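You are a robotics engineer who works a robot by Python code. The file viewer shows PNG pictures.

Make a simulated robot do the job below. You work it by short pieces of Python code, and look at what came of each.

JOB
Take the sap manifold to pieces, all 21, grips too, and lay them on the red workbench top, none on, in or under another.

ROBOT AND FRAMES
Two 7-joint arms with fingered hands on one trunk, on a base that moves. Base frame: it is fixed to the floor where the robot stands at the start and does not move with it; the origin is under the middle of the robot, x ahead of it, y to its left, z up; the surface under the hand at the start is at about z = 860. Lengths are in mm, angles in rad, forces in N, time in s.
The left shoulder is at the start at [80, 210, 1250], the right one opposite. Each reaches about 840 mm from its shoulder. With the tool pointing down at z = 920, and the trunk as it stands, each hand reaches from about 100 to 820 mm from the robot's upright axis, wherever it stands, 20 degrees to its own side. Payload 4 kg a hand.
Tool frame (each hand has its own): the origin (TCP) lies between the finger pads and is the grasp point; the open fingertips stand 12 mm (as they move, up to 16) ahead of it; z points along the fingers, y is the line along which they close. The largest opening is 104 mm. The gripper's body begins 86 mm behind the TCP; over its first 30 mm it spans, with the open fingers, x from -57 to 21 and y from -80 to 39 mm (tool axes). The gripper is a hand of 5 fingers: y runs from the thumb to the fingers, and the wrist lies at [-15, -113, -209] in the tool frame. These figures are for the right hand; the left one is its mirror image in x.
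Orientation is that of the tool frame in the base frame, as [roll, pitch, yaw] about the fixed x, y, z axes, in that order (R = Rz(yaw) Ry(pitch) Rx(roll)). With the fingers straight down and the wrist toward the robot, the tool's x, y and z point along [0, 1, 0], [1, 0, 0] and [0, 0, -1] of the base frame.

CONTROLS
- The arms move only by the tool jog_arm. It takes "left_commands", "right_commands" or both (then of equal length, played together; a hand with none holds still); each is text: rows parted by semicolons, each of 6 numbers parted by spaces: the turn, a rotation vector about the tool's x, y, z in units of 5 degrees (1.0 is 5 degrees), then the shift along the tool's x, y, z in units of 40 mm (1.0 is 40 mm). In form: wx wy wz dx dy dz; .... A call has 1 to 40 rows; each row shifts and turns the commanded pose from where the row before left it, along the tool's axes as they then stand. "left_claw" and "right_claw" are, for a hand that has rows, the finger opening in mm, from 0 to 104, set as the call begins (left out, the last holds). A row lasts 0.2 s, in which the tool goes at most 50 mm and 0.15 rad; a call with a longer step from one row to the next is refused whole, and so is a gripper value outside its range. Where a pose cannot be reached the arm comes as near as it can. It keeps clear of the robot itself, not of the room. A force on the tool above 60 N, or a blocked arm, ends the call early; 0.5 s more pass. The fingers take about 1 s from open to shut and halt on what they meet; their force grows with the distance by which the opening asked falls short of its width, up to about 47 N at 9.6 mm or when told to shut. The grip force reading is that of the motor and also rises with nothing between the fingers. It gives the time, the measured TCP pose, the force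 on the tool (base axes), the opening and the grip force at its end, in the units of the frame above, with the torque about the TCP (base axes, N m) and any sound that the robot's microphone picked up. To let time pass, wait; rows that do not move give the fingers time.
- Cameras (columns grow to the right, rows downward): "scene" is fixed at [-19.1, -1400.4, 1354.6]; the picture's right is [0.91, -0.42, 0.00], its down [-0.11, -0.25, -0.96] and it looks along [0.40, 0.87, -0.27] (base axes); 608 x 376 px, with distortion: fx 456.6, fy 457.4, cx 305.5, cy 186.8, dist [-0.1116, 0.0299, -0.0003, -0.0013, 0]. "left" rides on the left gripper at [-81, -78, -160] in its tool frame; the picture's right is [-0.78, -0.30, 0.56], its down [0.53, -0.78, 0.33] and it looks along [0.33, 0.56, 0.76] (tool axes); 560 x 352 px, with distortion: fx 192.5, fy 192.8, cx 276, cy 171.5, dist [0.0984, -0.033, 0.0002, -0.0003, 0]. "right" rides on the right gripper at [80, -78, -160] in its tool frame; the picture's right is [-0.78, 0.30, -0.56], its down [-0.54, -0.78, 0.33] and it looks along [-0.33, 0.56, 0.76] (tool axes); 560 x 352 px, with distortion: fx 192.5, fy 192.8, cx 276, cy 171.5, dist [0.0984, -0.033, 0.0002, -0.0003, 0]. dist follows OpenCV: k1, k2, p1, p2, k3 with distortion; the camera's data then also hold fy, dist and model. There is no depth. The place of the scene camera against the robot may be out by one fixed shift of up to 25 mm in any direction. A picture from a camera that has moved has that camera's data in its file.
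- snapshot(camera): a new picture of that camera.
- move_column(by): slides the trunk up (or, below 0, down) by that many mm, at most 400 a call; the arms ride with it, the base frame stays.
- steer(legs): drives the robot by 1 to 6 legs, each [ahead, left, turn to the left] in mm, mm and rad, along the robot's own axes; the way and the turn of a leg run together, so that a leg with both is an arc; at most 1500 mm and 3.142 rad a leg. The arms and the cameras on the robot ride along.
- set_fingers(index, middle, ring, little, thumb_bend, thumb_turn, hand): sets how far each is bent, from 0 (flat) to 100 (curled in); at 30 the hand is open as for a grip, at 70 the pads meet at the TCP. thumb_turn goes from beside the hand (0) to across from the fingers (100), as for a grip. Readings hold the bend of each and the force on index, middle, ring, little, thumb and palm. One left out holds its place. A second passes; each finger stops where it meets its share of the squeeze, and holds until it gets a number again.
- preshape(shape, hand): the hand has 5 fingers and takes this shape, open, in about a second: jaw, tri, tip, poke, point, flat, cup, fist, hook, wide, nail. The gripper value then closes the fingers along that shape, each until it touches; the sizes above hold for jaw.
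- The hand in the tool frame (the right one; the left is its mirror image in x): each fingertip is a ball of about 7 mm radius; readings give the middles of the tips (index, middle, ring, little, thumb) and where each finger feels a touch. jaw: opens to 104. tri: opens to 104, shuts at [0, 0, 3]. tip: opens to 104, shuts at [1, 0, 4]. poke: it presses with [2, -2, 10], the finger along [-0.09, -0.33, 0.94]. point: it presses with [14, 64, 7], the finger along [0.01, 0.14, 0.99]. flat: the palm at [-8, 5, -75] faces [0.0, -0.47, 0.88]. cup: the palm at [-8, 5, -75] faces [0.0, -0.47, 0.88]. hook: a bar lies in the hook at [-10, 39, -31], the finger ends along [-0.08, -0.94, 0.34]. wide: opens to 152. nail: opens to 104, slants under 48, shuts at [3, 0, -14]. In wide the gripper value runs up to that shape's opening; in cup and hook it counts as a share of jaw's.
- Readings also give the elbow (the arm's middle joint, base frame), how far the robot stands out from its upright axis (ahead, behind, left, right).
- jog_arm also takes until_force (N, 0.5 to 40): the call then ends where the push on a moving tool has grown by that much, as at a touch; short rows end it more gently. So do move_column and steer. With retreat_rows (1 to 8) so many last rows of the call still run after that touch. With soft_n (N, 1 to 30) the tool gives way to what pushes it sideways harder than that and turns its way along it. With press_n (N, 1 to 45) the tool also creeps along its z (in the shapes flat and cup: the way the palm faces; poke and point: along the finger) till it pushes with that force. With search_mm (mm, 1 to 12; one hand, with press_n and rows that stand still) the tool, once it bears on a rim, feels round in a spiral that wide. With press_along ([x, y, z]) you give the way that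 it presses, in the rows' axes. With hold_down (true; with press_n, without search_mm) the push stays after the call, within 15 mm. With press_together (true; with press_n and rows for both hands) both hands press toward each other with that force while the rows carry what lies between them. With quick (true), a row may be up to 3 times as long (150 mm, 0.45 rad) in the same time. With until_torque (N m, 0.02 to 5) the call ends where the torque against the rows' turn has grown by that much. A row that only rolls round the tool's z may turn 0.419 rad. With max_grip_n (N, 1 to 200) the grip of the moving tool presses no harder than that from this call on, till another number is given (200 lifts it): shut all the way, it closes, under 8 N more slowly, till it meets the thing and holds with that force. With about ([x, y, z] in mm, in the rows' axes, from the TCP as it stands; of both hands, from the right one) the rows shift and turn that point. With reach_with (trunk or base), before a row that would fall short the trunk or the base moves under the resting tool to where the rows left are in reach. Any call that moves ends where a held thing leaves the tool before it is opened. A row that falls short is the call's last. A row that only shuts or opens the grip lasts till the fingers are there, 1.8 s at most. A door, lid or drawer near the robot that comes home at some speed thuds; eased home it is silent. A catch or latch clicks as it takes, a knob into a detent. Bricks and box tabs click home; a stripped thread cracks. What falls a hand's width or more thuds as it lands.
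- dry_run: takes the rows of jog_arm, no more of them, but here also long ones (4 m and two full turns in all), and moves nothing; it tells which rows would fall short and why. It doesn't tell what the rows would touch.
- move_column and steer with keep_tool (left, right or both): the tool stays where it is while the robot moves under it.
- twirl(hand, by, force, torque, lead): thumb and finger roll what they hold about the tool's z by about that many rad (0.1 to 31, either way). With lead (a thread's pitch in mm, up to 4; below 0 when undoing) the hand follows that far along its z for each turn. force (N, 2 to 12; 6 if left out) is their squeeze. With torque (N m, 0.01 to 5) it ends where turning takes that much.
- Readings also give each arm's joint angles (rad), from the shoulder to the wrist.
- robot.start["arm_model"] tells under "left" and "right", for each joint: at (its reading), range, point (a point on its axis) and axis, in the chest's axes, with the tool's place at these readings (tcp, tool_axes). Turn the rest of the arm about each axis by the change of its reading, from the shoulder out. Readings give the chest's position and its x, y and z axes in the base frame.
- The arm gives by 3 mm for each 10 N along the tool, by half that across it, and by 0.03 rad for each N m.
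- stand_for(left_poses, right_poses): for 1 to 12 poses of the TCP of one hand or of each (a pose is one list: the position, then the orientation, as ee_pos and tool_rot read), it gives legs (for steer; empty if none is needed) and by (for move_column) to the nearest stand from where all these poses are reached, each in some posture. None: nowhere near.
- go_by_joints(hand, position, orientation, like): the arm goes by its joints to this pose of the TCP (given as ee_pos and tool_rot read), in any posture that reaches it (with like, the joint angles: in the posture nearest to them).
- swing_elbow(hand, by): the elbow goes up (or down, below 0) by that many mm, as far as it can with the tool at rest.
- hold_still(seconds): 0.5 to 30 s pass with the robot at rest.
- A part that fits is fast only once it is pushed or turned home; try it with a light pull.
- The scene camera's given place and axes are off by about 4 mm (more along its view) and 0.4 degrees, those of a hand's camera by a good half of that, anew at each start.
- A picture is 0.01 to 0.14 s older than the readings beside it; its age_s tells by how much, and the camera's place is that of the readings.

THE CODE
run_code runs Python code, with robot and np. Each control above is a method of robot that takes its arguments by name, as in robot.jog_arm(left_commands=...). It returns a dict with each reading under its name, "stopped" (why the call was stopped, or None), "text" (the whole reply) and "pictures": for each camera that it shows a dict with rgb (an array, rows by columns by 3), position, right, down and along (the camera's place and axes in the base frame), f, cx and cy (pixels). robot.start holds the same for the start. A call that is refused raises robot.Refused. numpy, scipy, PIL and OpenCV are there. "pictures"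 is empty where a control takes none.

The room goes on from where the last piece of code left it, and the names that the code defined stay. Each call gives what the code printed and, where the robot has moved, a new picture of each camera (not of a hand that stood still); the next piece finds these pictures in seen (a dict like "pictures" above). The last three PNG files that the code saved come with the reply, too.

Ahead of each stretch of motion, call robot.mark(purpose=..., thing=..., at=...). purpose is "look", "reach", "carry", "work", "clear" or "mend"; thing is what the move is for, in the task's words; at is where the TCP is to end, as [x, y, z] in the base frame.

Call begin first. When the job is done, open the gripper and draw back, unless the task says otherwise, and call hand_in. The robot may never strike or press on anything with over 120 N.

Request:
begin()

```text
The code runs in /workdir/runs/start0.
time_s: 0.0
left_ee_pos: [359.2, 342.6, 1235.4]
left_tool_rot: [-3.139, 0.002, 1.569]
left_contact_force: [0.4, 0.2, -0.4]
left_moment: [-0.01, -0.03, -0.02]
left_opening: 103.6
left_grip_force: 0.1
left_shape: jaw
left_bend: [30.0, 30.0, 30.0, 30.0, 30.0, 97.0]
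left_finger forces: [0.0, 0.0, 0.1, 0.0, 0.1, 0.0]
left_fingertips: [[-6.1, 58.4, 3.6], [11.1, 59.2, 3.0], [27.9, 59.5, -0.4], [42.8, 57.6, -18.5], [0.3, -58.5, 2.2]]
left_joint angles: [1.344, 1.477, -0.534, 1.986, 1.525, -2.012, 0.489]
left_elbow: [136.8, 502.6, 1204.5]
right_ee_pos: [535.2, 31.7, 1219.9]
right_tool_rot: [3.142, 0.0, 1.569]
right_contact_force: [-0.8, 1.0, 1.1]
right_moment: [-0.01, 0.0, -0.01]
right_opening: 103.2
right_grip_force: 0.1
right_shape: jaw
right_bend: [30.0, 30.0, 30.0, 30.0, 30.0, 97.0]
right_finger forces: [0.1, 0.0, 0.1, 0.0, 0.0, 0.0]
right_fingertips: [[6.1, 57.9, 2.9], [-10.8, 59.2, 4.5], [-28.6, 59.3, -0.2], [-42.6, 56.3, -18.3], [0.4, -59.4, 1.2]]
right_joint angles: [0.131, 1.899, -1.309, 1.346, 1.223, -1.667, 1.173]
right_elbow: [359.9, -268.4, 1341.4]
trunk travel left (down, up): [-625.0, 215.0]
robot x, y, heading: [-3.3, -2.0, 0.002]
stands out: [611.0, 270.0, 573.0, 331.0]
chest position: [2.6, 1.8, 1250.6]
chest axes: [[1.0, 0.0, -0.0024], [0.0, 1.0, -0.0012], [0.0024, 0.0012, 1.0]]
at 0 s; pictures: scene, right, left
```

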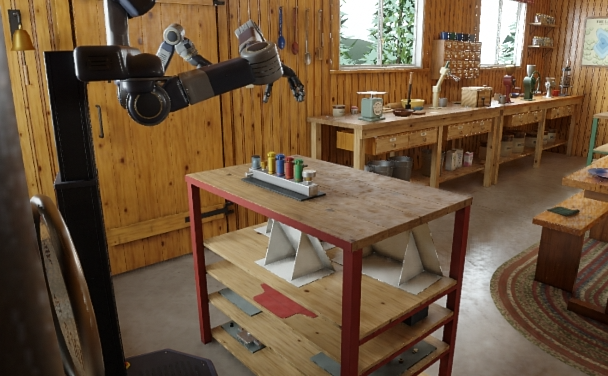

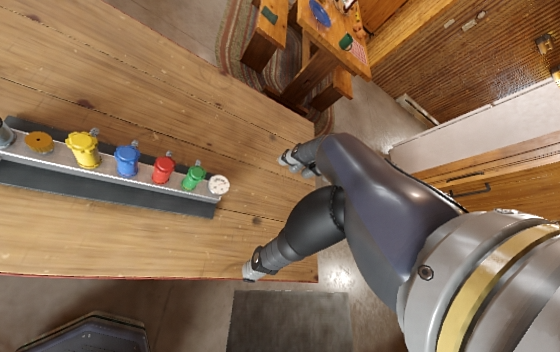

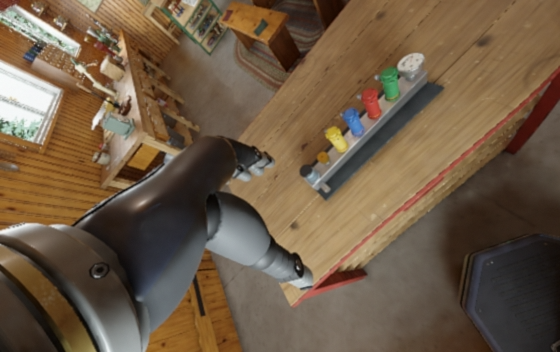

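```python
import cv2, os, json
from PIL import Image
print(os.getcwd())
S=robot.start
print(S.keys())
for k,v in S['pictures'].items():
    print(k,{a:(b if a!='rgb' else b.shape) for a,b in v.items()})
print(S['arm_model'])
def crop(p,box,sc,name):
    im=Image.fromarray(p['rgb'] if isinstance(p,dict) else p).crop(box)
    im=im.resize((int(im.width*sc),int(im.height*sc)),Image.LANCZOS); im.save(name)
P=S['pictures']
crop(P['scene'],(220,130,350,215),9,'a.png')
crop(P['right'],(0,100,250,230),5,'b.png')
crop(P['left'],(280,40,460,210),6,'c.png')
```

```text
/workdir/runs/start0
dict_keys(['stopped', 'text', 'time_s', 'left_ee_pos', 'left_tool_rot', 'left_contact_force', 'left_moment', 'left_opening', 'left_grip_force', 'left_shape', 'left_bend', 'left_finger forces', 'left_fingertips', 'left_joint angles', 'left_elbow', 'right_ee_pos', 'right_tool_rot', 'right_contact_force', 'right_moment', 'right_opening', 'right_grip_force', 'right_shape', 'right_bend', 'right_finger forces', 'right_fingertips', 'right_joint angles', 'right_elbow', 'trunk travel left (down, up)', 'robot x, y, heading', 'stands out', 'chest position', 'chest axes', 'pictures', 'arm_model'])
scene {'position': array([  -19.1, -1400.4,  1354.6]), 'right': array([ 0.9094, -0.416 ,  0.    ]), 'down': array([-0.1136, -0.2484, -0.962 ]), 'along': array([ 0.4002,  0.8748, -0.2732]), 'f': 456.6, 'cx': 305.5, 'cy': 186.8, 'fy': 457.4, 'dist': array([-0.1116,  0.0299, -0.0003, -0.0013,  0.    ]), 'model': 'radial', 'age_s': 0.043, 'rgb': (376, 608, 3)}
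right {'position': array([ 456.8,  113.2, 1379.9]), 'right': array([ 0.2952, -0.7762,  0.5572]), 'down': array([-0.7781, -0.5337, -0.3313]), 'along': array([ 0.5544, -0.3357, -0.7615]), 'f': 192.5, 'cx': 276.0, 'cy': 171.5, 'fy': 192.8, 'dist': array([ 0.0984, -0.033 ,  0.0002, -0.0003,  0.    ]), 'model': 'radial', 'age_s': 0.023, 'rgb': (352, 560, 3)}
left {'position': array([ 281. ,  262.9, 1395.2]), 'right': array([-0.2973, -0.7763, -0.5559]), 'down': array([-0.7769,  0.5351, -0.3317]), 'along': array([ 0.555 ,  0.3333, -0.7622]), 'f': 192.5, 'cx': 276.0, 'cy': 171.5, 'fy': 192.8, 'dist': array([ 0.0984, -0.033 ,  0.0002, -0.0003,  0.    ]), 'model': 'radial', 'age_s': 0.03, 'rgb': (352, 560, 3)}
{'left': {'at': [1.34321, 1.4769, -0.53355, 1.98584, 1.52507, -2.01271, 0.48834], 'range': [[-1.8675, 1.8675], [-1.15192, 2.16421], [-2.56563, 2.56563], [0.03491, 2.56563], [-2.86234, 2.86234], [-2.00713, 2.00713], [-3.00197, 3.00197]], 'point': [[76.8, 208.4, 70.5], [77.0, 208.5, 0.5], [97.2, 295.8, -7.7], [134.2, 500.2, -44.2], [162.2, 442.0, 29.5], [239.2, 355.2, 197.3], [281.5, 355.3, 141.5]], 'axis': [[-0.0024, -0.0012, 1.0], [0.9742, -0.2257, 0.0021], [-0.2249, -0.97, 0.092], [0.8292, -0.2401, -0.5047], [-0.3775, 0.4252, -0.8226], [-0.3738, -0.8827, -0.2847], [-0.6044, -0.0011, 0.7967]], 'slides': [False, False, False, False, False, False, False], 'tcp': [353.3, 340.5, -11.6], 'tool_axes': [[-0.0001, 1.0, 0.0013], [1.0, 0.0001, 0.0032], [0.0032, 0.0013, -1.0]]}, 'right': {'at': [0.13055, 1.89874, -1.30917, 1.34635, 1.22278, -1.66731, 1.17286], 'range': [[-1.8675, 1.8675], [-1.15192, 2.16421], [-2.56563, 2.56563], [0.03491, 2.56563], [-2.86234, 2.86234], [-2.00713, 2.00713], [-3.00197, 3.00197]], 'point': [[76.8, -211.6, 70.0], [77.0, -211.5, 0.0], [161.4, -222.6, 29.2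], [357.5, -268.0, 92.4], [363.4, -173.3, 117.1], [414.4, 13.7, 180.8], [456.8, 13.8, 125.1]], 'axis': [[0.0024, 0.0012, -1.0], [-0.1301, -0.9915, -0.0015], [0.9379, -0.1236, 0.3242], [-0.3444, -0.2171, 0.9134], [0.2502, 0.9165, 0.3122], [0.7333, -0.3899, 0.557], [0.6052, 0.0009, -0.7961]], 'slides': [False, False, False, False, False, False, False], 'tcp': [528.8, 29.0, -27.9], 'tool_axes': [[0.0015, 1.0, 0.0022], [1.0, -0.0015, 0.0043], [0.0043, 0.0022, -1.0]]}}
at 0 s; pictures: a.png, b.png, c.png
```

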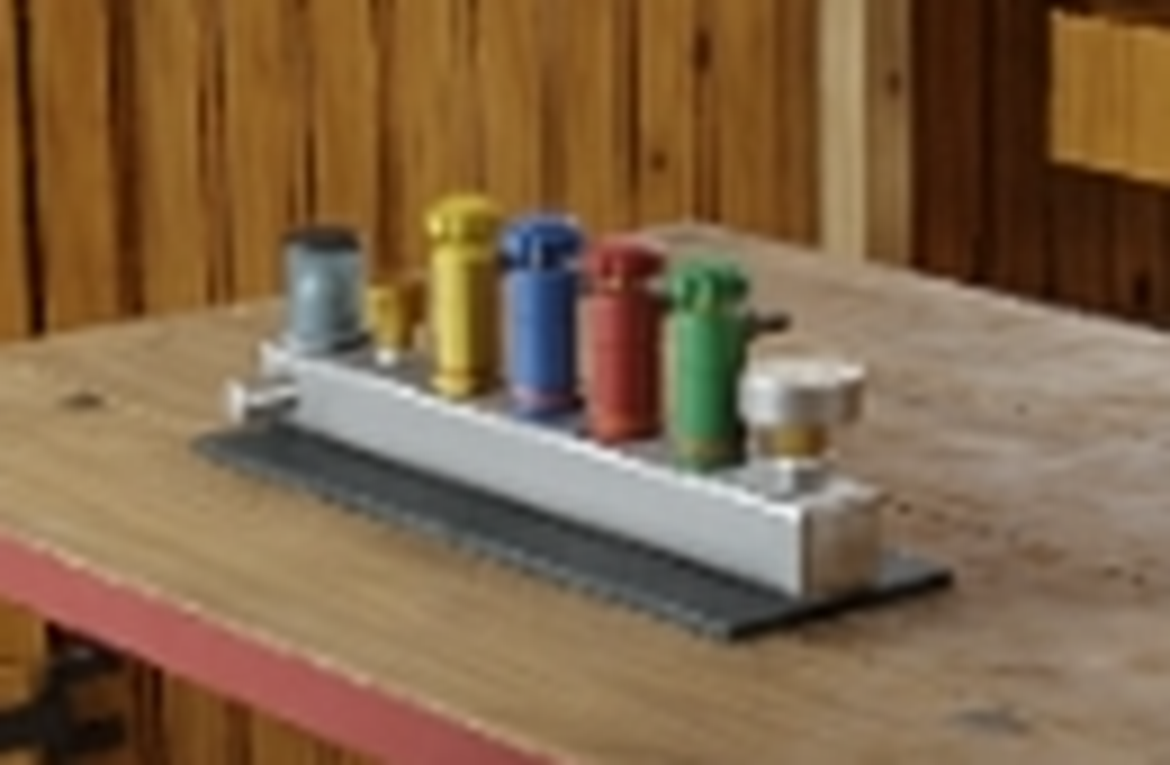

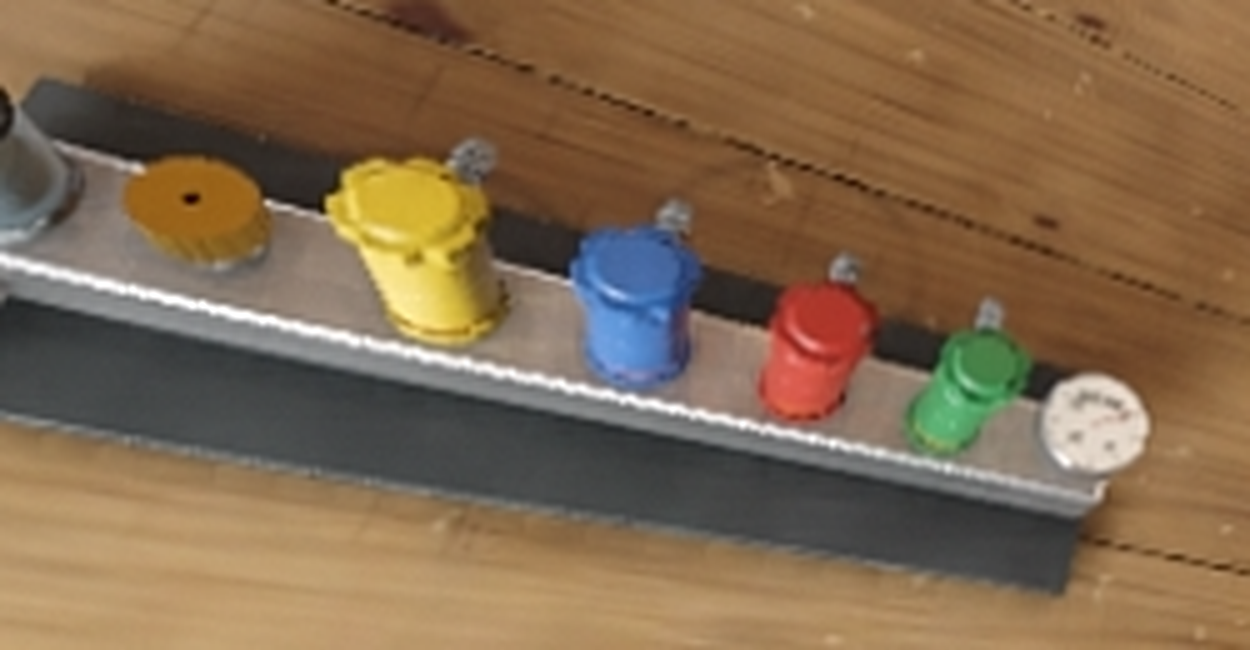

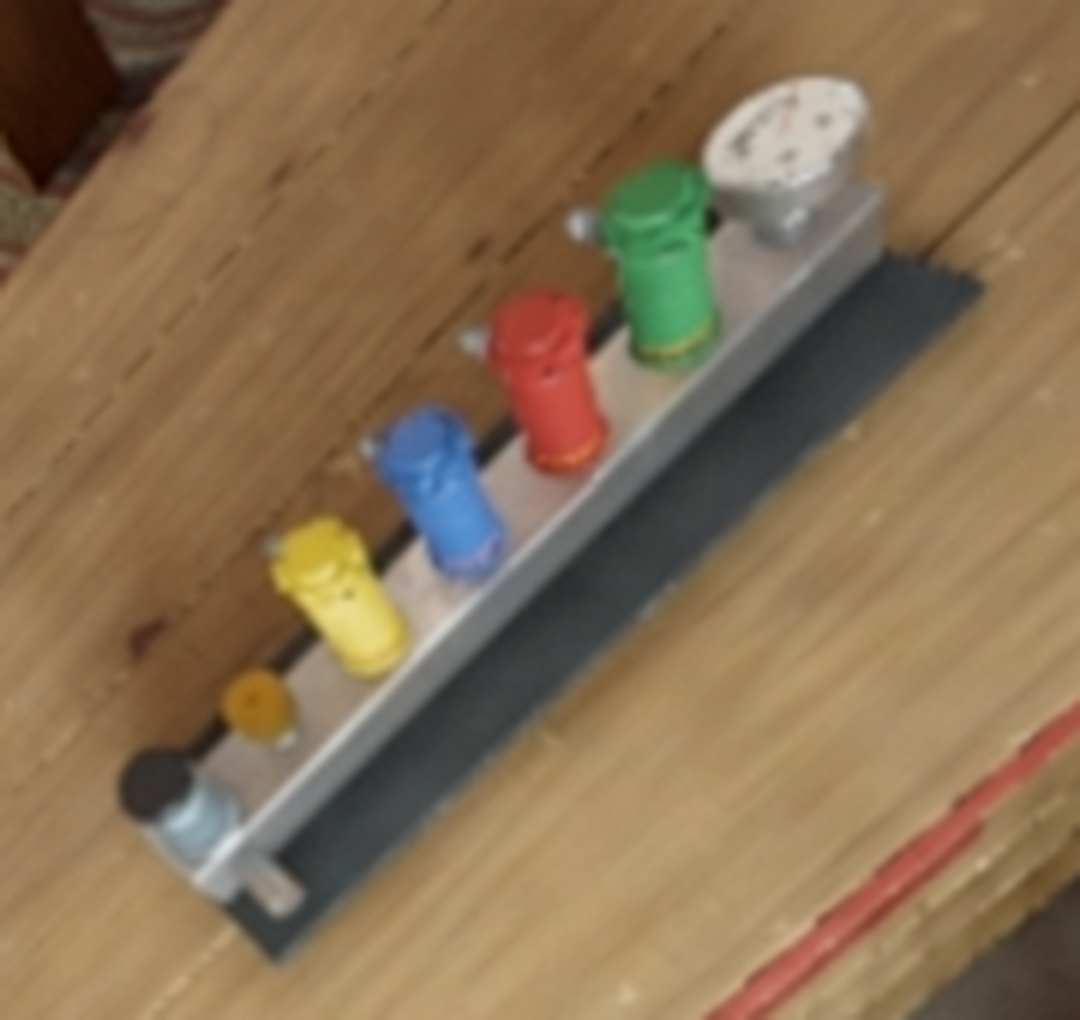

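```python
from scipy.spatial.transform import Rotation as Ro
np.set_printoptions(precision=1,suppress=True,linewidth=160)
def Kof(p): return np.array([[p['f'],0,p['cx']],[0,p['fy'],p['cy']],[0,0,1.]])
def Rof(p):
    R=np.array([p['right'],p['down'],p['along']],float).T
    u,s,v=np.linalg.svd(R); return u@v
def ray(p,uv):
    x=cv2.undistortPointsIter(np.array([[uv]],float),Kof(p),np.array(p['dist'],float),None,None,(3,100,1e-9))[0,0]
    d=Rof(p)@np.array([x[0],x[1],1]); return np.array(p['position'],float),d/np.linalg.norm(d)
def proj(p,X):
    X=np.atleast_2d(np.array(X,float)); c=(X-p['position'])@Rof(p)
    uv,_=cv2.projectPoints(c,np.zeros(3),np.zeros(3),Kof(p),np.array(p['dist'],float)); return uv[:,0]
def onz(p,uv,z):
    o,d=ray(p,uv); return o+d*(z-o[2])/d[2]
def tri(*obs):
    A=np.zeros((3,3));b=np.zeros(3);rs=[ray(p,uv) for p,uv in obs]
    for o,d in rs:
        M=np.eye(3)-np.outer(d,d);A+=M;b+=M@o
    X=np.linalg.solve(A,b)
    return X,[round(float(np.linalg.norm(np.cross(X-o,d))),1) for o,d in rs]
def cu(box,sc,xy): return (box[0]+(xy[0]+.5)/sc-.5, box[1]+(xy[1]+.5)/sc-.5)
sA=lambda *xy:(P['scene'],cu((220,130),9,xy))
sB=lambda *xy:(P['right'],cu((0,100),5,xy))
sC=lambda *xy:(P['left'],cu((280,40),6,xy))
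pts={'gauge':((803,372),(1095,423),(785,135)),'green':((708,268),(985,362),(655,192)),'red':((622,247),(826,317),(538,318)),'blue':((543,222),(637,263),(422,440)),'yel':((465,205),(405,200),(318,545)),'knurl':((393,288),(192,198),(255,700)),
'plateNR':((732,636),(1063,593),(983,288)),'barNRtop':((803,512),(1103,497),(880,192))}
for k,(a,b,c) in pts.items():
    print(k,tri(sB(*b),sC(*c)),tri(sA(*a),sB(*b),sC(*c)))
print('bowl',tri(sA(322,236),sC(157,785)))
print('plateNL',tri(sA(190,447),sC(278,962)))
print('plateFR',onz(*sA(952,578),862))
print('plateFL',onz(*sB(42,78),862))
print('inlet',tri(sA(236,400),sC(292,905)))
for n,a,b in [('g',(990,312),(582,225)),('r',(845,266),(473,342)),('b',(675,215),(368,448)),('y',(472,160),(272,546))]:
    print(n,tri(sB(*a),sC(*b)))
for uv in [(186,176),(352,243),(472,197),(297,155)]:
    print(onz(P['scene'],uv,860))
```

```text
gauge (array([640.7,  48.3, 956.8]), [2.7, 2.7]) (array([646.7,  46.1, 956.2]), [9.7, 5.0, 6.1])
green (array([622.8, 103. , 996.1]), [2.5, 2.5]) (array([630.7, 100.5, 990.8]), [7.8, 5.2, 4.7])
red (array([607.2, 155.7, 996.4]), [2.8, 2.8]) (array([614.9, 154.1, 991. ]), [7.7, 5.3, 5.1])
blue (array([594.1, 209.8, 992.8]), [2.3, 2.3]) (array([599.8, 208.7, 991.8]), [9.0, 4.7, 5.7])
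yel (array([576.6, 261.7, 998.3]), [1.8, 1.8]) (array([584.3, 261.9, 992.2]), [8.3, 5.8, 4.2])
knurl (array([564.2, 318.7, 945.4]), [0.9, 0.9]) (array([569.3, 318. , 944.7]), [8.7, 4.6, 4.6])
plateNR (array([594.1,   5. , 859.8]), [2.1, 2.1]) (array([596.9,   4.9, 865.2]), [9.4, 3.7, 6.3])
barNRtop (array([633.2,  18.4, 901. ]), [2.3, 2.3]) (array([634.8,  18.6, 907.2]), [8.8, 3.3, 6.3])
bowl (array([555.3, 371.2, 958.3]), [8.0, 8.0])
plateNL (array([491.5, 380. , 864.6]), [7.1, 7.1])
plateFR [730.4  59.2 862. ]
plateFL [599.2 416.9 862. ]
inlet (array([504.9, 356.1, 889.8]), [9.5, 9.5])
g (array([659.5, 112.7, 962.6]), [1.7, 1.7])
r (array([645.5, 167.4, 960.4]), [1.6, 1.6])
b (array([630.2, 222. , 961.1]), [0.2, 0.2])
y (array([612.2, 275. , 964.7]), [1.7, 1.7])
[303.6 556.3 860. ]
[ 585.8 -388.3  860. ]
[1212.7 -201.7  860. ]
[918.9 757.3 860. ]
at 0 s; pictures: none, as the robot has not moved
```

```python
import time
def snap(cam,n=1):
    ims=[]
    for i in range(n):
        r=robot.snapshot(camera=cam); p=r['pictures'][cam]; ims.append(p['rgb'].astype(np.float32))
    p=dict(p); p['rgb']=np.clip(np.mean(ims,0)+.5,0,255).astype(np.uint8); return p
t=time.time()
r=robot.snapshot(camera='scene'); print(r.keys(), r['text'])
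P0={c:snap(c,6) for c in ['scene','right','left']}
print(time.time()-t)
def crop(p,box,sc,name,sharp=0.0,gamma=1.0):
    a=(p['rgb'] if isinstance(p,dict) else p).astype(np.float32)
    if sharp: a=a+sharp*(a-cv2.GaussianBlur(a,(0,0),1.0))
    a=np.clip(a,0,255)
    if gamma!=1: a=255*(a/255)**gamma
    im=Image.fromarray(a.astype(np.uint8)).crop(box)
    im=im.resize((int(im.width*sc),int(im.height*sc)),Image.BICUBIC); im.save(name); return im
crop(P0['scene'],(240,145,330,205),13,'a.png',0.8)
crop(P0['right'],(0,110,150,200),9,'b.png',0.5)
crop(P0['left'],(290,45,440,205),7,'c.png',1.5)
```

```text
dict_keys(['stopped', 'text', 'taken', 'pictures']) taken
8.613921880722046
at 0 s; pictures: a.png, b.png, c.png
```

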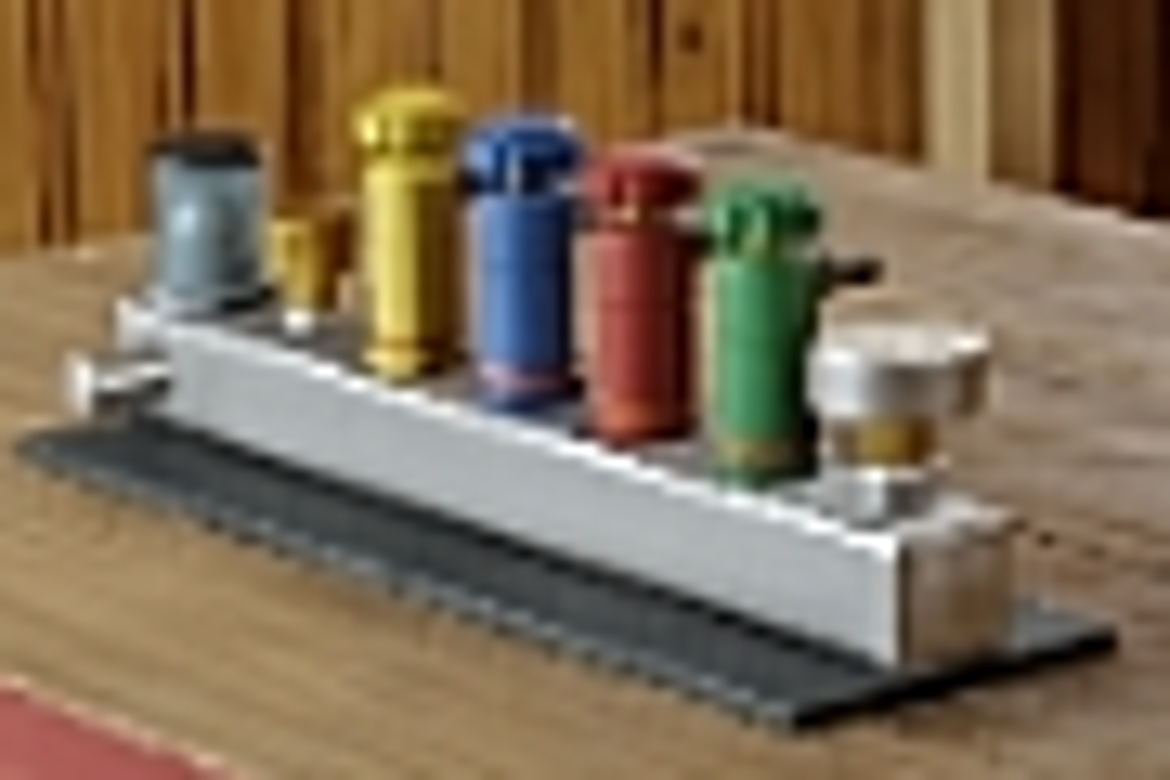

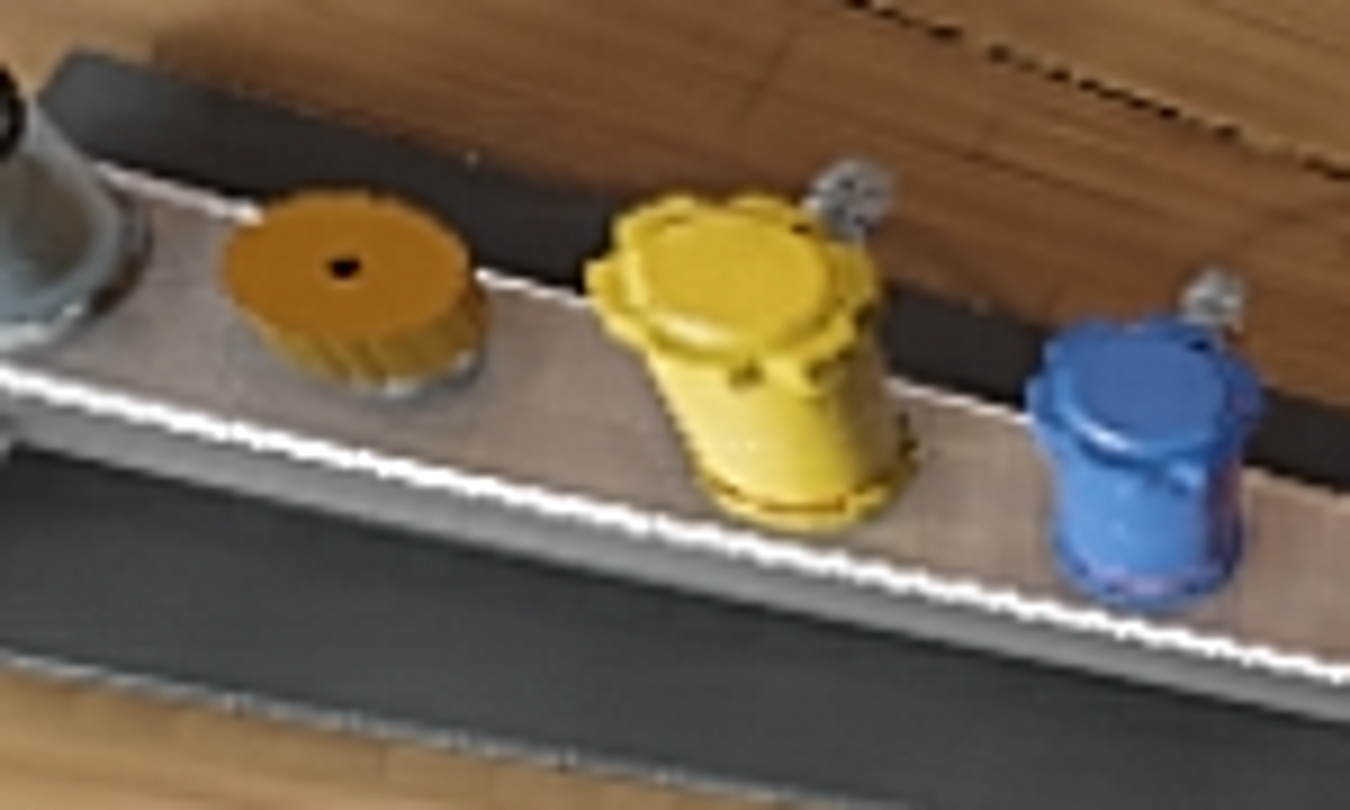

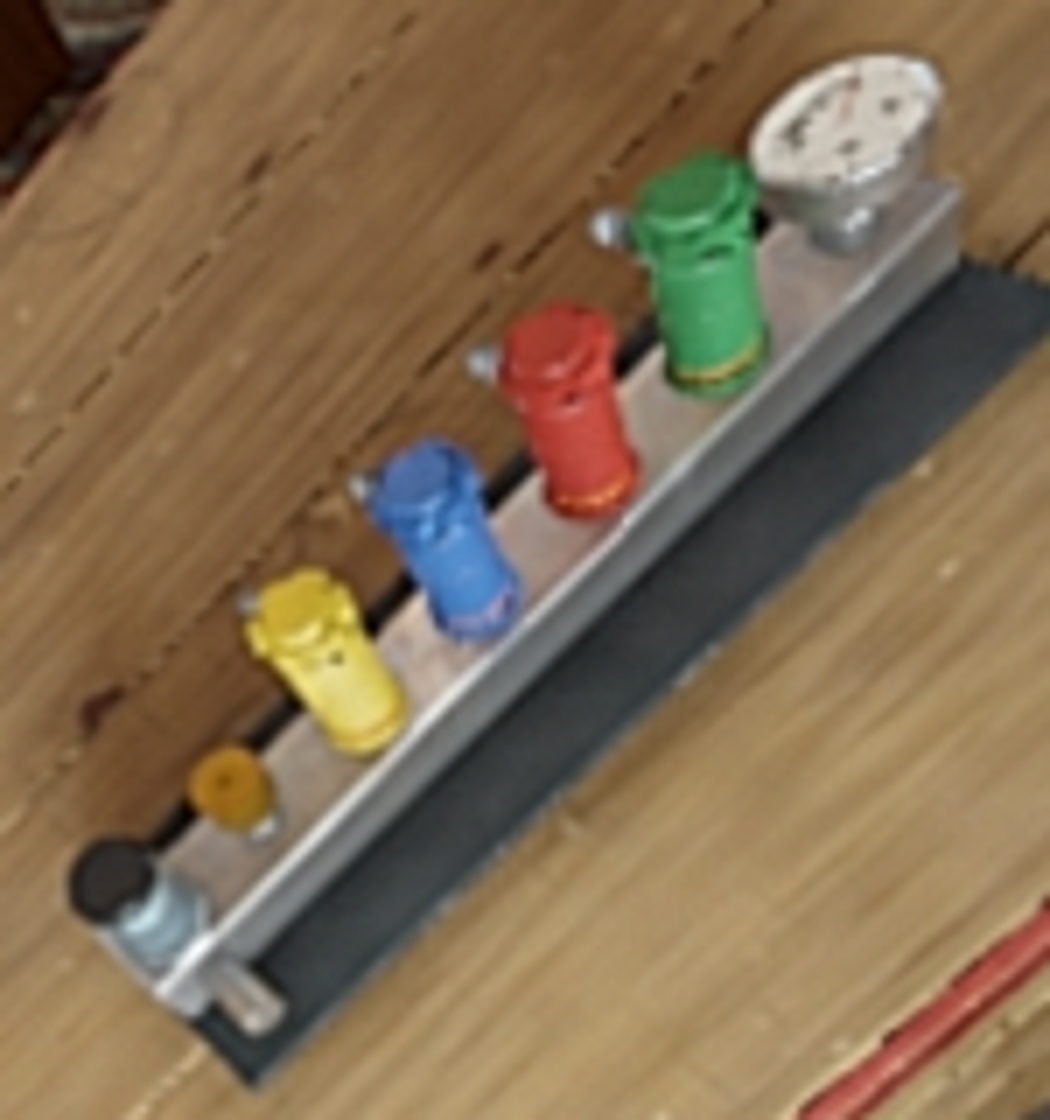

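```python
last=dict(S)
def upd(r):
    global last
    last={**last,**{k:v for k,v in r.items() if k not in('pictures',)}}
    return r
def pose(h,r=None):
    r=r or last
    return np.array(r[h+'_ee_pos'],float),Ro.from_euler('xyz',r[h+'_tool_rot']).as_matrix()
G=np.array([641.,48.,0]); ang=np.arctan2(0.273,0.962)
U=np.array([-np.sin(ang),np.cos(ang),0]); V=np.array([np.cos(ang),np.sin(ang),0]); Z=np.array([0,0,1.])
def W(u,v,z): return G+u*U+v*V+z*Z
def M(X): X=np.array(X,float); return np.stack([(X-G)@U,(X-G)@V,X[...,2]],-1)
def Rd(yaw_deg=0,tilt=0,side=0):
    # fingers down; tool y along V turned by yaw about the vertical; tilt about tool x, side about tool y
    a=ang+np.radians(yaw_deg); y=np.array([np.cos(a),np.sin(a),0]); z=-Z; x=np.cross(y,z)
    return np.array([x,y,z]).T@Ro.from_rotvec([np.radians(tilt),0,0]).as_matrix()@Ro.from_rotvec([0,np.radians(side),0]).as_matrix()
def rows_from(p0,R0,poses):
    out=[];p,R=p0,R0
    for q,Q in poses:
        w=Ro.from_matrix(R.T@Q).as_rotvec(); d=R.T@(q-p)
        out.append(np.r_[np.degrees(w)/5,d/40]); p,R=q,Q
    return out
def txt(rows): return '; '.join(' '.join('%.4f'%x for x in r) for r in rows)
def plan(p0,R0,wps,step=40,astep=0.12,blend=25,n=None,ease=True):
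    # dense polyline with rounded corners, resampled with gentle start and end
    ps=[p0]+[np.array(w[0],float) for w in wps]; Rs=[R0]
    for w in wps: Rs.append(Rs[-1] if w[1] is None else w[1])
    def at(i,t):
        return ps[i]+(ps[i+1]-ps[i])*t, Rs[i]@Ro.from_rotvec(Ro.from_matrix(Rs[i].T@Rs[i+1]).as_rotvec()*t).as_matrix()
    L=[max(np.linalg.norm(ps[i+1]-ps[i]),1e-6) for i in range(len(wps))]
    D=[]
    for i in range(len(wps)):
        t0=min(blend/L[i],.45) if i>0 else 0; t1=1-min(blend/L[i],.45) if i<len(wps)-1 else 1
        for t in np.linspace(t0,t1,30): D.append(at(i,t))
        if i<len(wps)-1:
            a=at(i,t1); b=at(i+1,min(blend/L[i+1],.45)); c=(ps[i+1],Rs[i+1])
            wa=Ro.from_matrix(c[1].T@a[1]).as_rotvec(); wb=Ro.from_matrix(c[1].T@b[1]).as_rotvec()
            for t in np.linspace(0,1,12)[1:-1]:
                D.append(((1-t)**2*a[0]+2*t*(1-t)*c[0]+t*t*b[0], c[1]@Ro.from_rotvec((1-t)**2*wa+t*t*wb).as_matrix()))
    cost=[0]
    for (a,A),(b,B) in zip(D[:-1],D[1:]):
        cost.append(cost[-1]+max(np.linalg.norm(b-a)/step,Ro.from_matrix(A.T@B).magnitude()/astep,1e-9))
    cost=np.array(cost); T=cost[-1]
    N=n or max(1,int(np.ceil(T+(1.0 if ease and T>1 else 0))))
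    wt=np.ones(N)
    if ease and N>2: wt[0]=wt[-1]=.5
    s=np.cumsum(wt)/wt.sum()*T; out=[]
    for x in s:
        j=min(max(np.searchsorted(cost,x)-1,0),len(D)-2); t=np.clip((x-cost[j])/(cost[j+1]-cost[j]),0,1)
        a,A=D[j]; b,B=D[j+1]
        out.append((a+(b-a)*t,A@Ro.from_rotvec(Ro.from_matrix(A.T@B).as_rotvec()*t).as_matrix()))
    out[-1]=(ps[-1],Rs[-1]); return out
def yawof(R): return np.degrees(np.arctan2(R[1,1],R[0,1])-ang)
def rep(h,r=None):
    r=r or last; p,R=pose(h,r)
    print(h[0],'t=%.1f'%r['time_s'],'uvz',M(p),'yaw %.1f'%yawof(R),'tilt %.1f'%np.degrees(np.arccos(np.clip(-R[2,2],-1,1))),'F',r[h+'_contact_force'],'M',r[h+'_moment'],'open',r[h+'_opening'],'grip',r[h+'_grip_force'],'ff',r[h+'_finger forces'],'STOP:' if r['stopped'] else '',r['stopped'] or '')
    extra={k:v for k,v in r.items() if k not in S and k not in('taken',)}
    if extra and r is not last: print('   ',extra)
def go(h,wps,claw=None,step=40,astep=0.12,blend=25,dry=False,pad=0,n=None,ease=True,quiet=False,**kw):
    p0,R0=pose(h); rows=rows_from(p0,R0,plan(p0,R0,wps,step,astep,blend,n,ease))+[np.zeros(6)]*pad
    a={h+'_commands':txt(rows)}
    if dry:
        r=robot.dry_run(**a); print(len(rows),r['text']); return r
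    if claw is not None: a[h+'_claw']=float(claw)
    r=upd(robot.jog_arm(**a,**kw))
    if not quiet: rep(h,r)
    return r
def mark(purpose,thing,at): robot.mark(purpose=purpose,thing=thing,at=[float(round(x,1)) for x in at])
for k,(a,b,c) in pts.items(): print(k,M(tri(sB(*b),sC(*c))[0]))
for uv in [(186,176),(352,243),(472,197),(297,155)]: print(M(onz(P['scene'],uv,860)))
print(M([0,0,0]),M(pose('right')[0]),M(pose('left')[0]))
r=go('right',[(W(57,0,1045),Rd(0))],dry=True)
r=go('left',[(W(335,0,1030),Rd(0))],dry=True)
```

```text
gauge [  0.4  -0.2 956.8]
green [ 57.8  -2.5 996.1]
red [112.8  -3.1 996.4]
blue [168.4  -0.9 992.8]
yel [223.2  -3.6 998.3]
knurl [281.3   0.  945.4]
plateNR [-28.6 -56.9 859.8]
barNRtop [-26.4 -15.6 901. ]
[ 581.1 -185.9  860. ]
[-404.6 -172.2  860. ]
[-396.3  481.8  860. ]
[606.5 461.  860. ]
[ 128.8 -629.8    0. ] [  13.2 -106.2 1219.9] [ 360.3 -190.7 1235.4]
7 every row is in reach
right fingertips at the last pose, as now bent (base frame): [[678.0, 124.0, 1042.0], [683.0, 108.0, 1041.0], [688.0, 91.0, 1045.0], [690.0, 76.0, 1064.0], [567.0, 86.0, 1043.0]]
9 every row is in reach
left fingertips at the last pose, as now bent (base frame): [[606.0, 381.0, 1029.0], [602.0, 397.0, 1028.0], [599.0, 414.0, 1032.0], [592.0, 428.0, 1051.0], [492.0, 354.0, 1029.0]]
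at 0 s; pictures: scene
```

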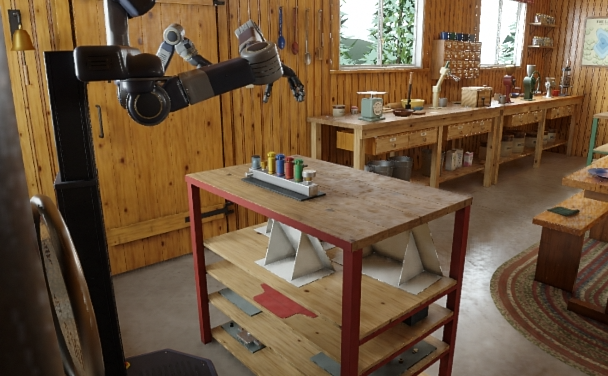

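```python
mark('reach','green valve grip',W(57,-2,1045))
r=upd(robot.preshape(shape='tri',hand='right')); print(r['right_fingertips'],r['right_bend'],r['right_opening'])
r=go('right',[(W(57,-2,1045),Rd(0))],claw=66)
print(r['text'])
R1=snap('right',5)
crop(R1,(0,0,560,352),2.5,'a.png',0.3)
```

```text
[[7.7, 58.3, 3.1], [-9.4, 58.6, 4.3], [-25.4, -8.4, -50.1], [-35.7, -8.8, -56.2], [0.4, -59.4, 1.2]] [31.0, 30.0, 92.0, 92.0, 30.0, 97.0] 102.0
r t=3.4 uvz [  56.5   -2.9 1044.5] yaw -0.1 tilt 0.2 F [-0.2, 0.5, 0.0] M [0.0, 0.01, 0.04] open 68.2 grip 0.0 ff [0.0, 0.0, 0.0, 0.2, 0.0, 0.0]  
    {"right joints allow a turn about the tool's z of": [1.047, -1.222]}
time_s: 3.4
left_ee_pos: [358.8, 342.6, 1235.5]
left_tool_rot: [-3.138, 0.002, 1.569]
left_contact_force: [-0.5, -0.1, 0.2]
left_moment: [0.01, 0.01, 0.04]
left_opening: 103.6
left_grip_force: 0.1
left_shape: jaw
left_bend: [30.0, 30.0, 30.0, 30.0, 30.0, 97.0]
left_finger forces: [0.0, 0.1, 0.0, 0.0, 0.1, 0.0]
left_fingertips: [[-6.1, 58.4, 3.6], [11.1, 59.2, 3.0], [27.9, 59.5, -0.4], [42.8, 57.6, -18.5], [0.3, -58.5, 2.2]]
left_joint angles: [1.34, 1.489, -0.527, 1.977, 1.534, -2.018, 0.492]
left_elbow: [140.0, 502.7, 1204.0]
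right_ee_pos: [622.8, 101.6, 1044.5]
right_tool_rot: [3.14, -0.003, 1.845]
right_contact_force: [-0.2, 0.5, 0.0]
right_moment: [0.0, 0.01, 0.04]
right_opening: 68.2
right_grip_force: 0.0
right_shape: tri
right_bend: [45.0, 44.0, 95.0, 96.0, 43.0, 99.0]
right_finger forces: [0.0, 0.0, 0.0, 0.2, 0.0, 0.0]
right_fingertips: [[9.1, 39.5, 4.6], [-8.0, 41.2, 4.0], [-24.2, -6.9, -54.5], [-35.8, -8.5, -61.3], [0.7, -41.5, 3.1]]
right_joint angles: [-0.052, 1.552, -1.499, 0.995, 1.042, -1.162, 0.86]
right_elbow: [381.1, -217.3, 1239.0]
right joints allow a turn about the tool's z of: [1.047, -1.222]
trunk travel left (down, up): [-625.0, 215.0]
robot x, y, heading: [-3.3, -2.0, 0.002]
stands out: [695.0, 270.0, 573.0, 278.0]
chest position: [3.2, 1.6, 1245.4]
chest axes: [[1.0, 0.0, -0.0027], [0.0, 1.0, -0.0015], [0.0027, 0.0015, 1.0]]
at 3 s; pictures: scene, right, a.png
```

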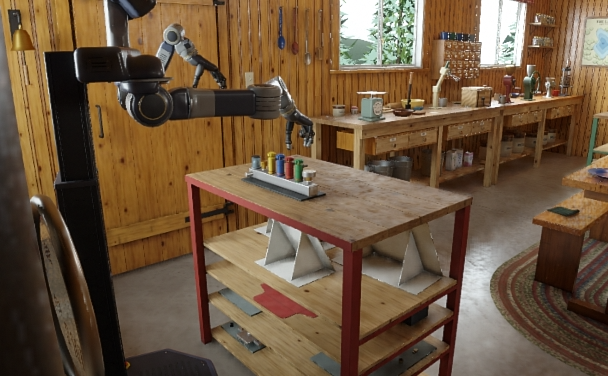

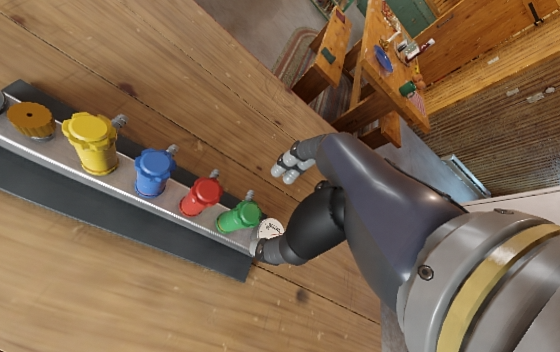

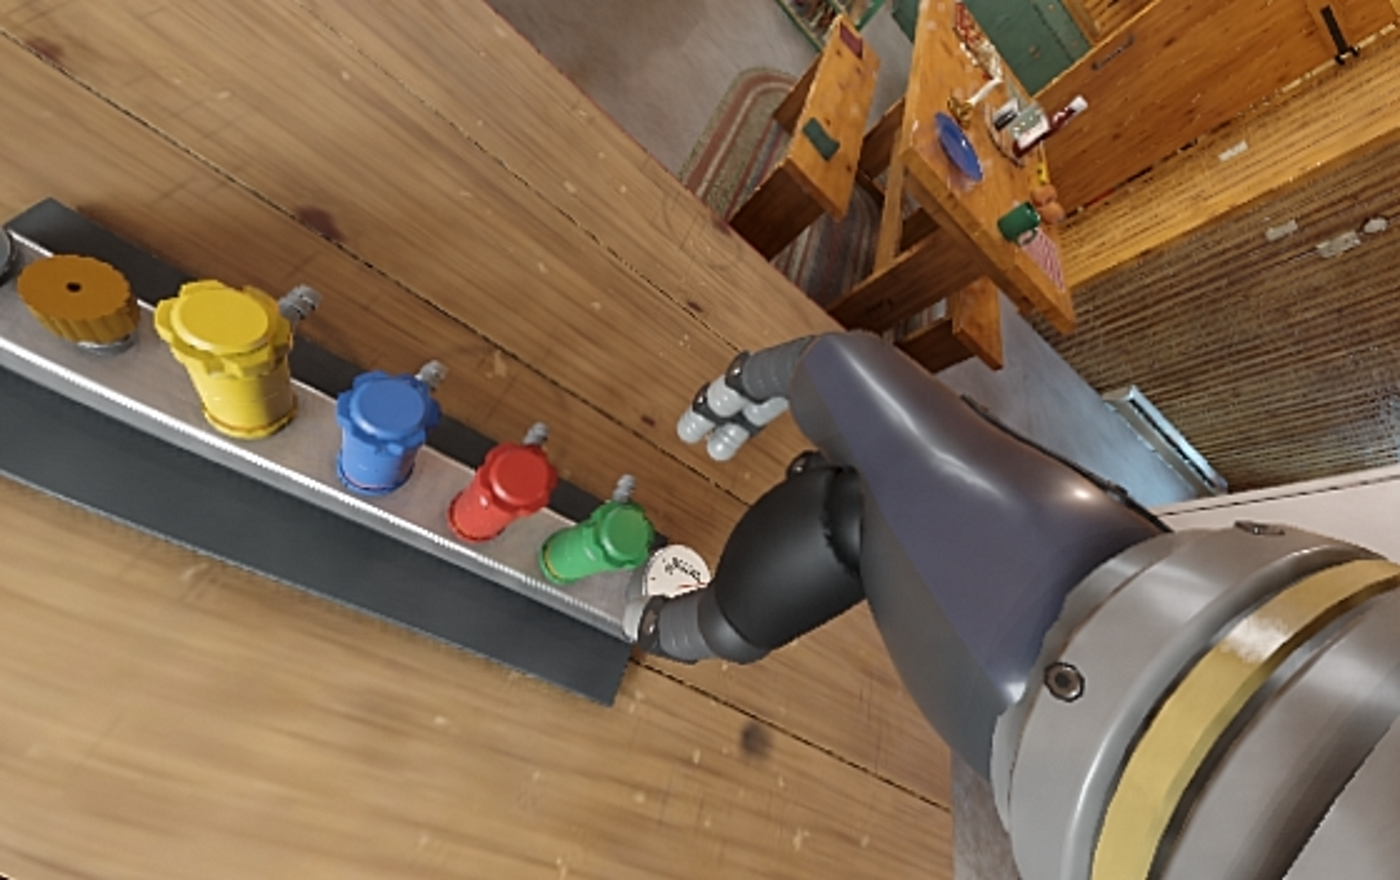

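```python
crop(R1,(0,90,140,190),10,'a.png',0.3)
crop(R1,(125,135,300,245),8,'b.png',0.3)
S1=snap('scene',5)
crop(S1,(240,110,335,205),11,'c.png',0.8)
```

```text
at 3 s; pictures: a.png, b.png, c.png
```

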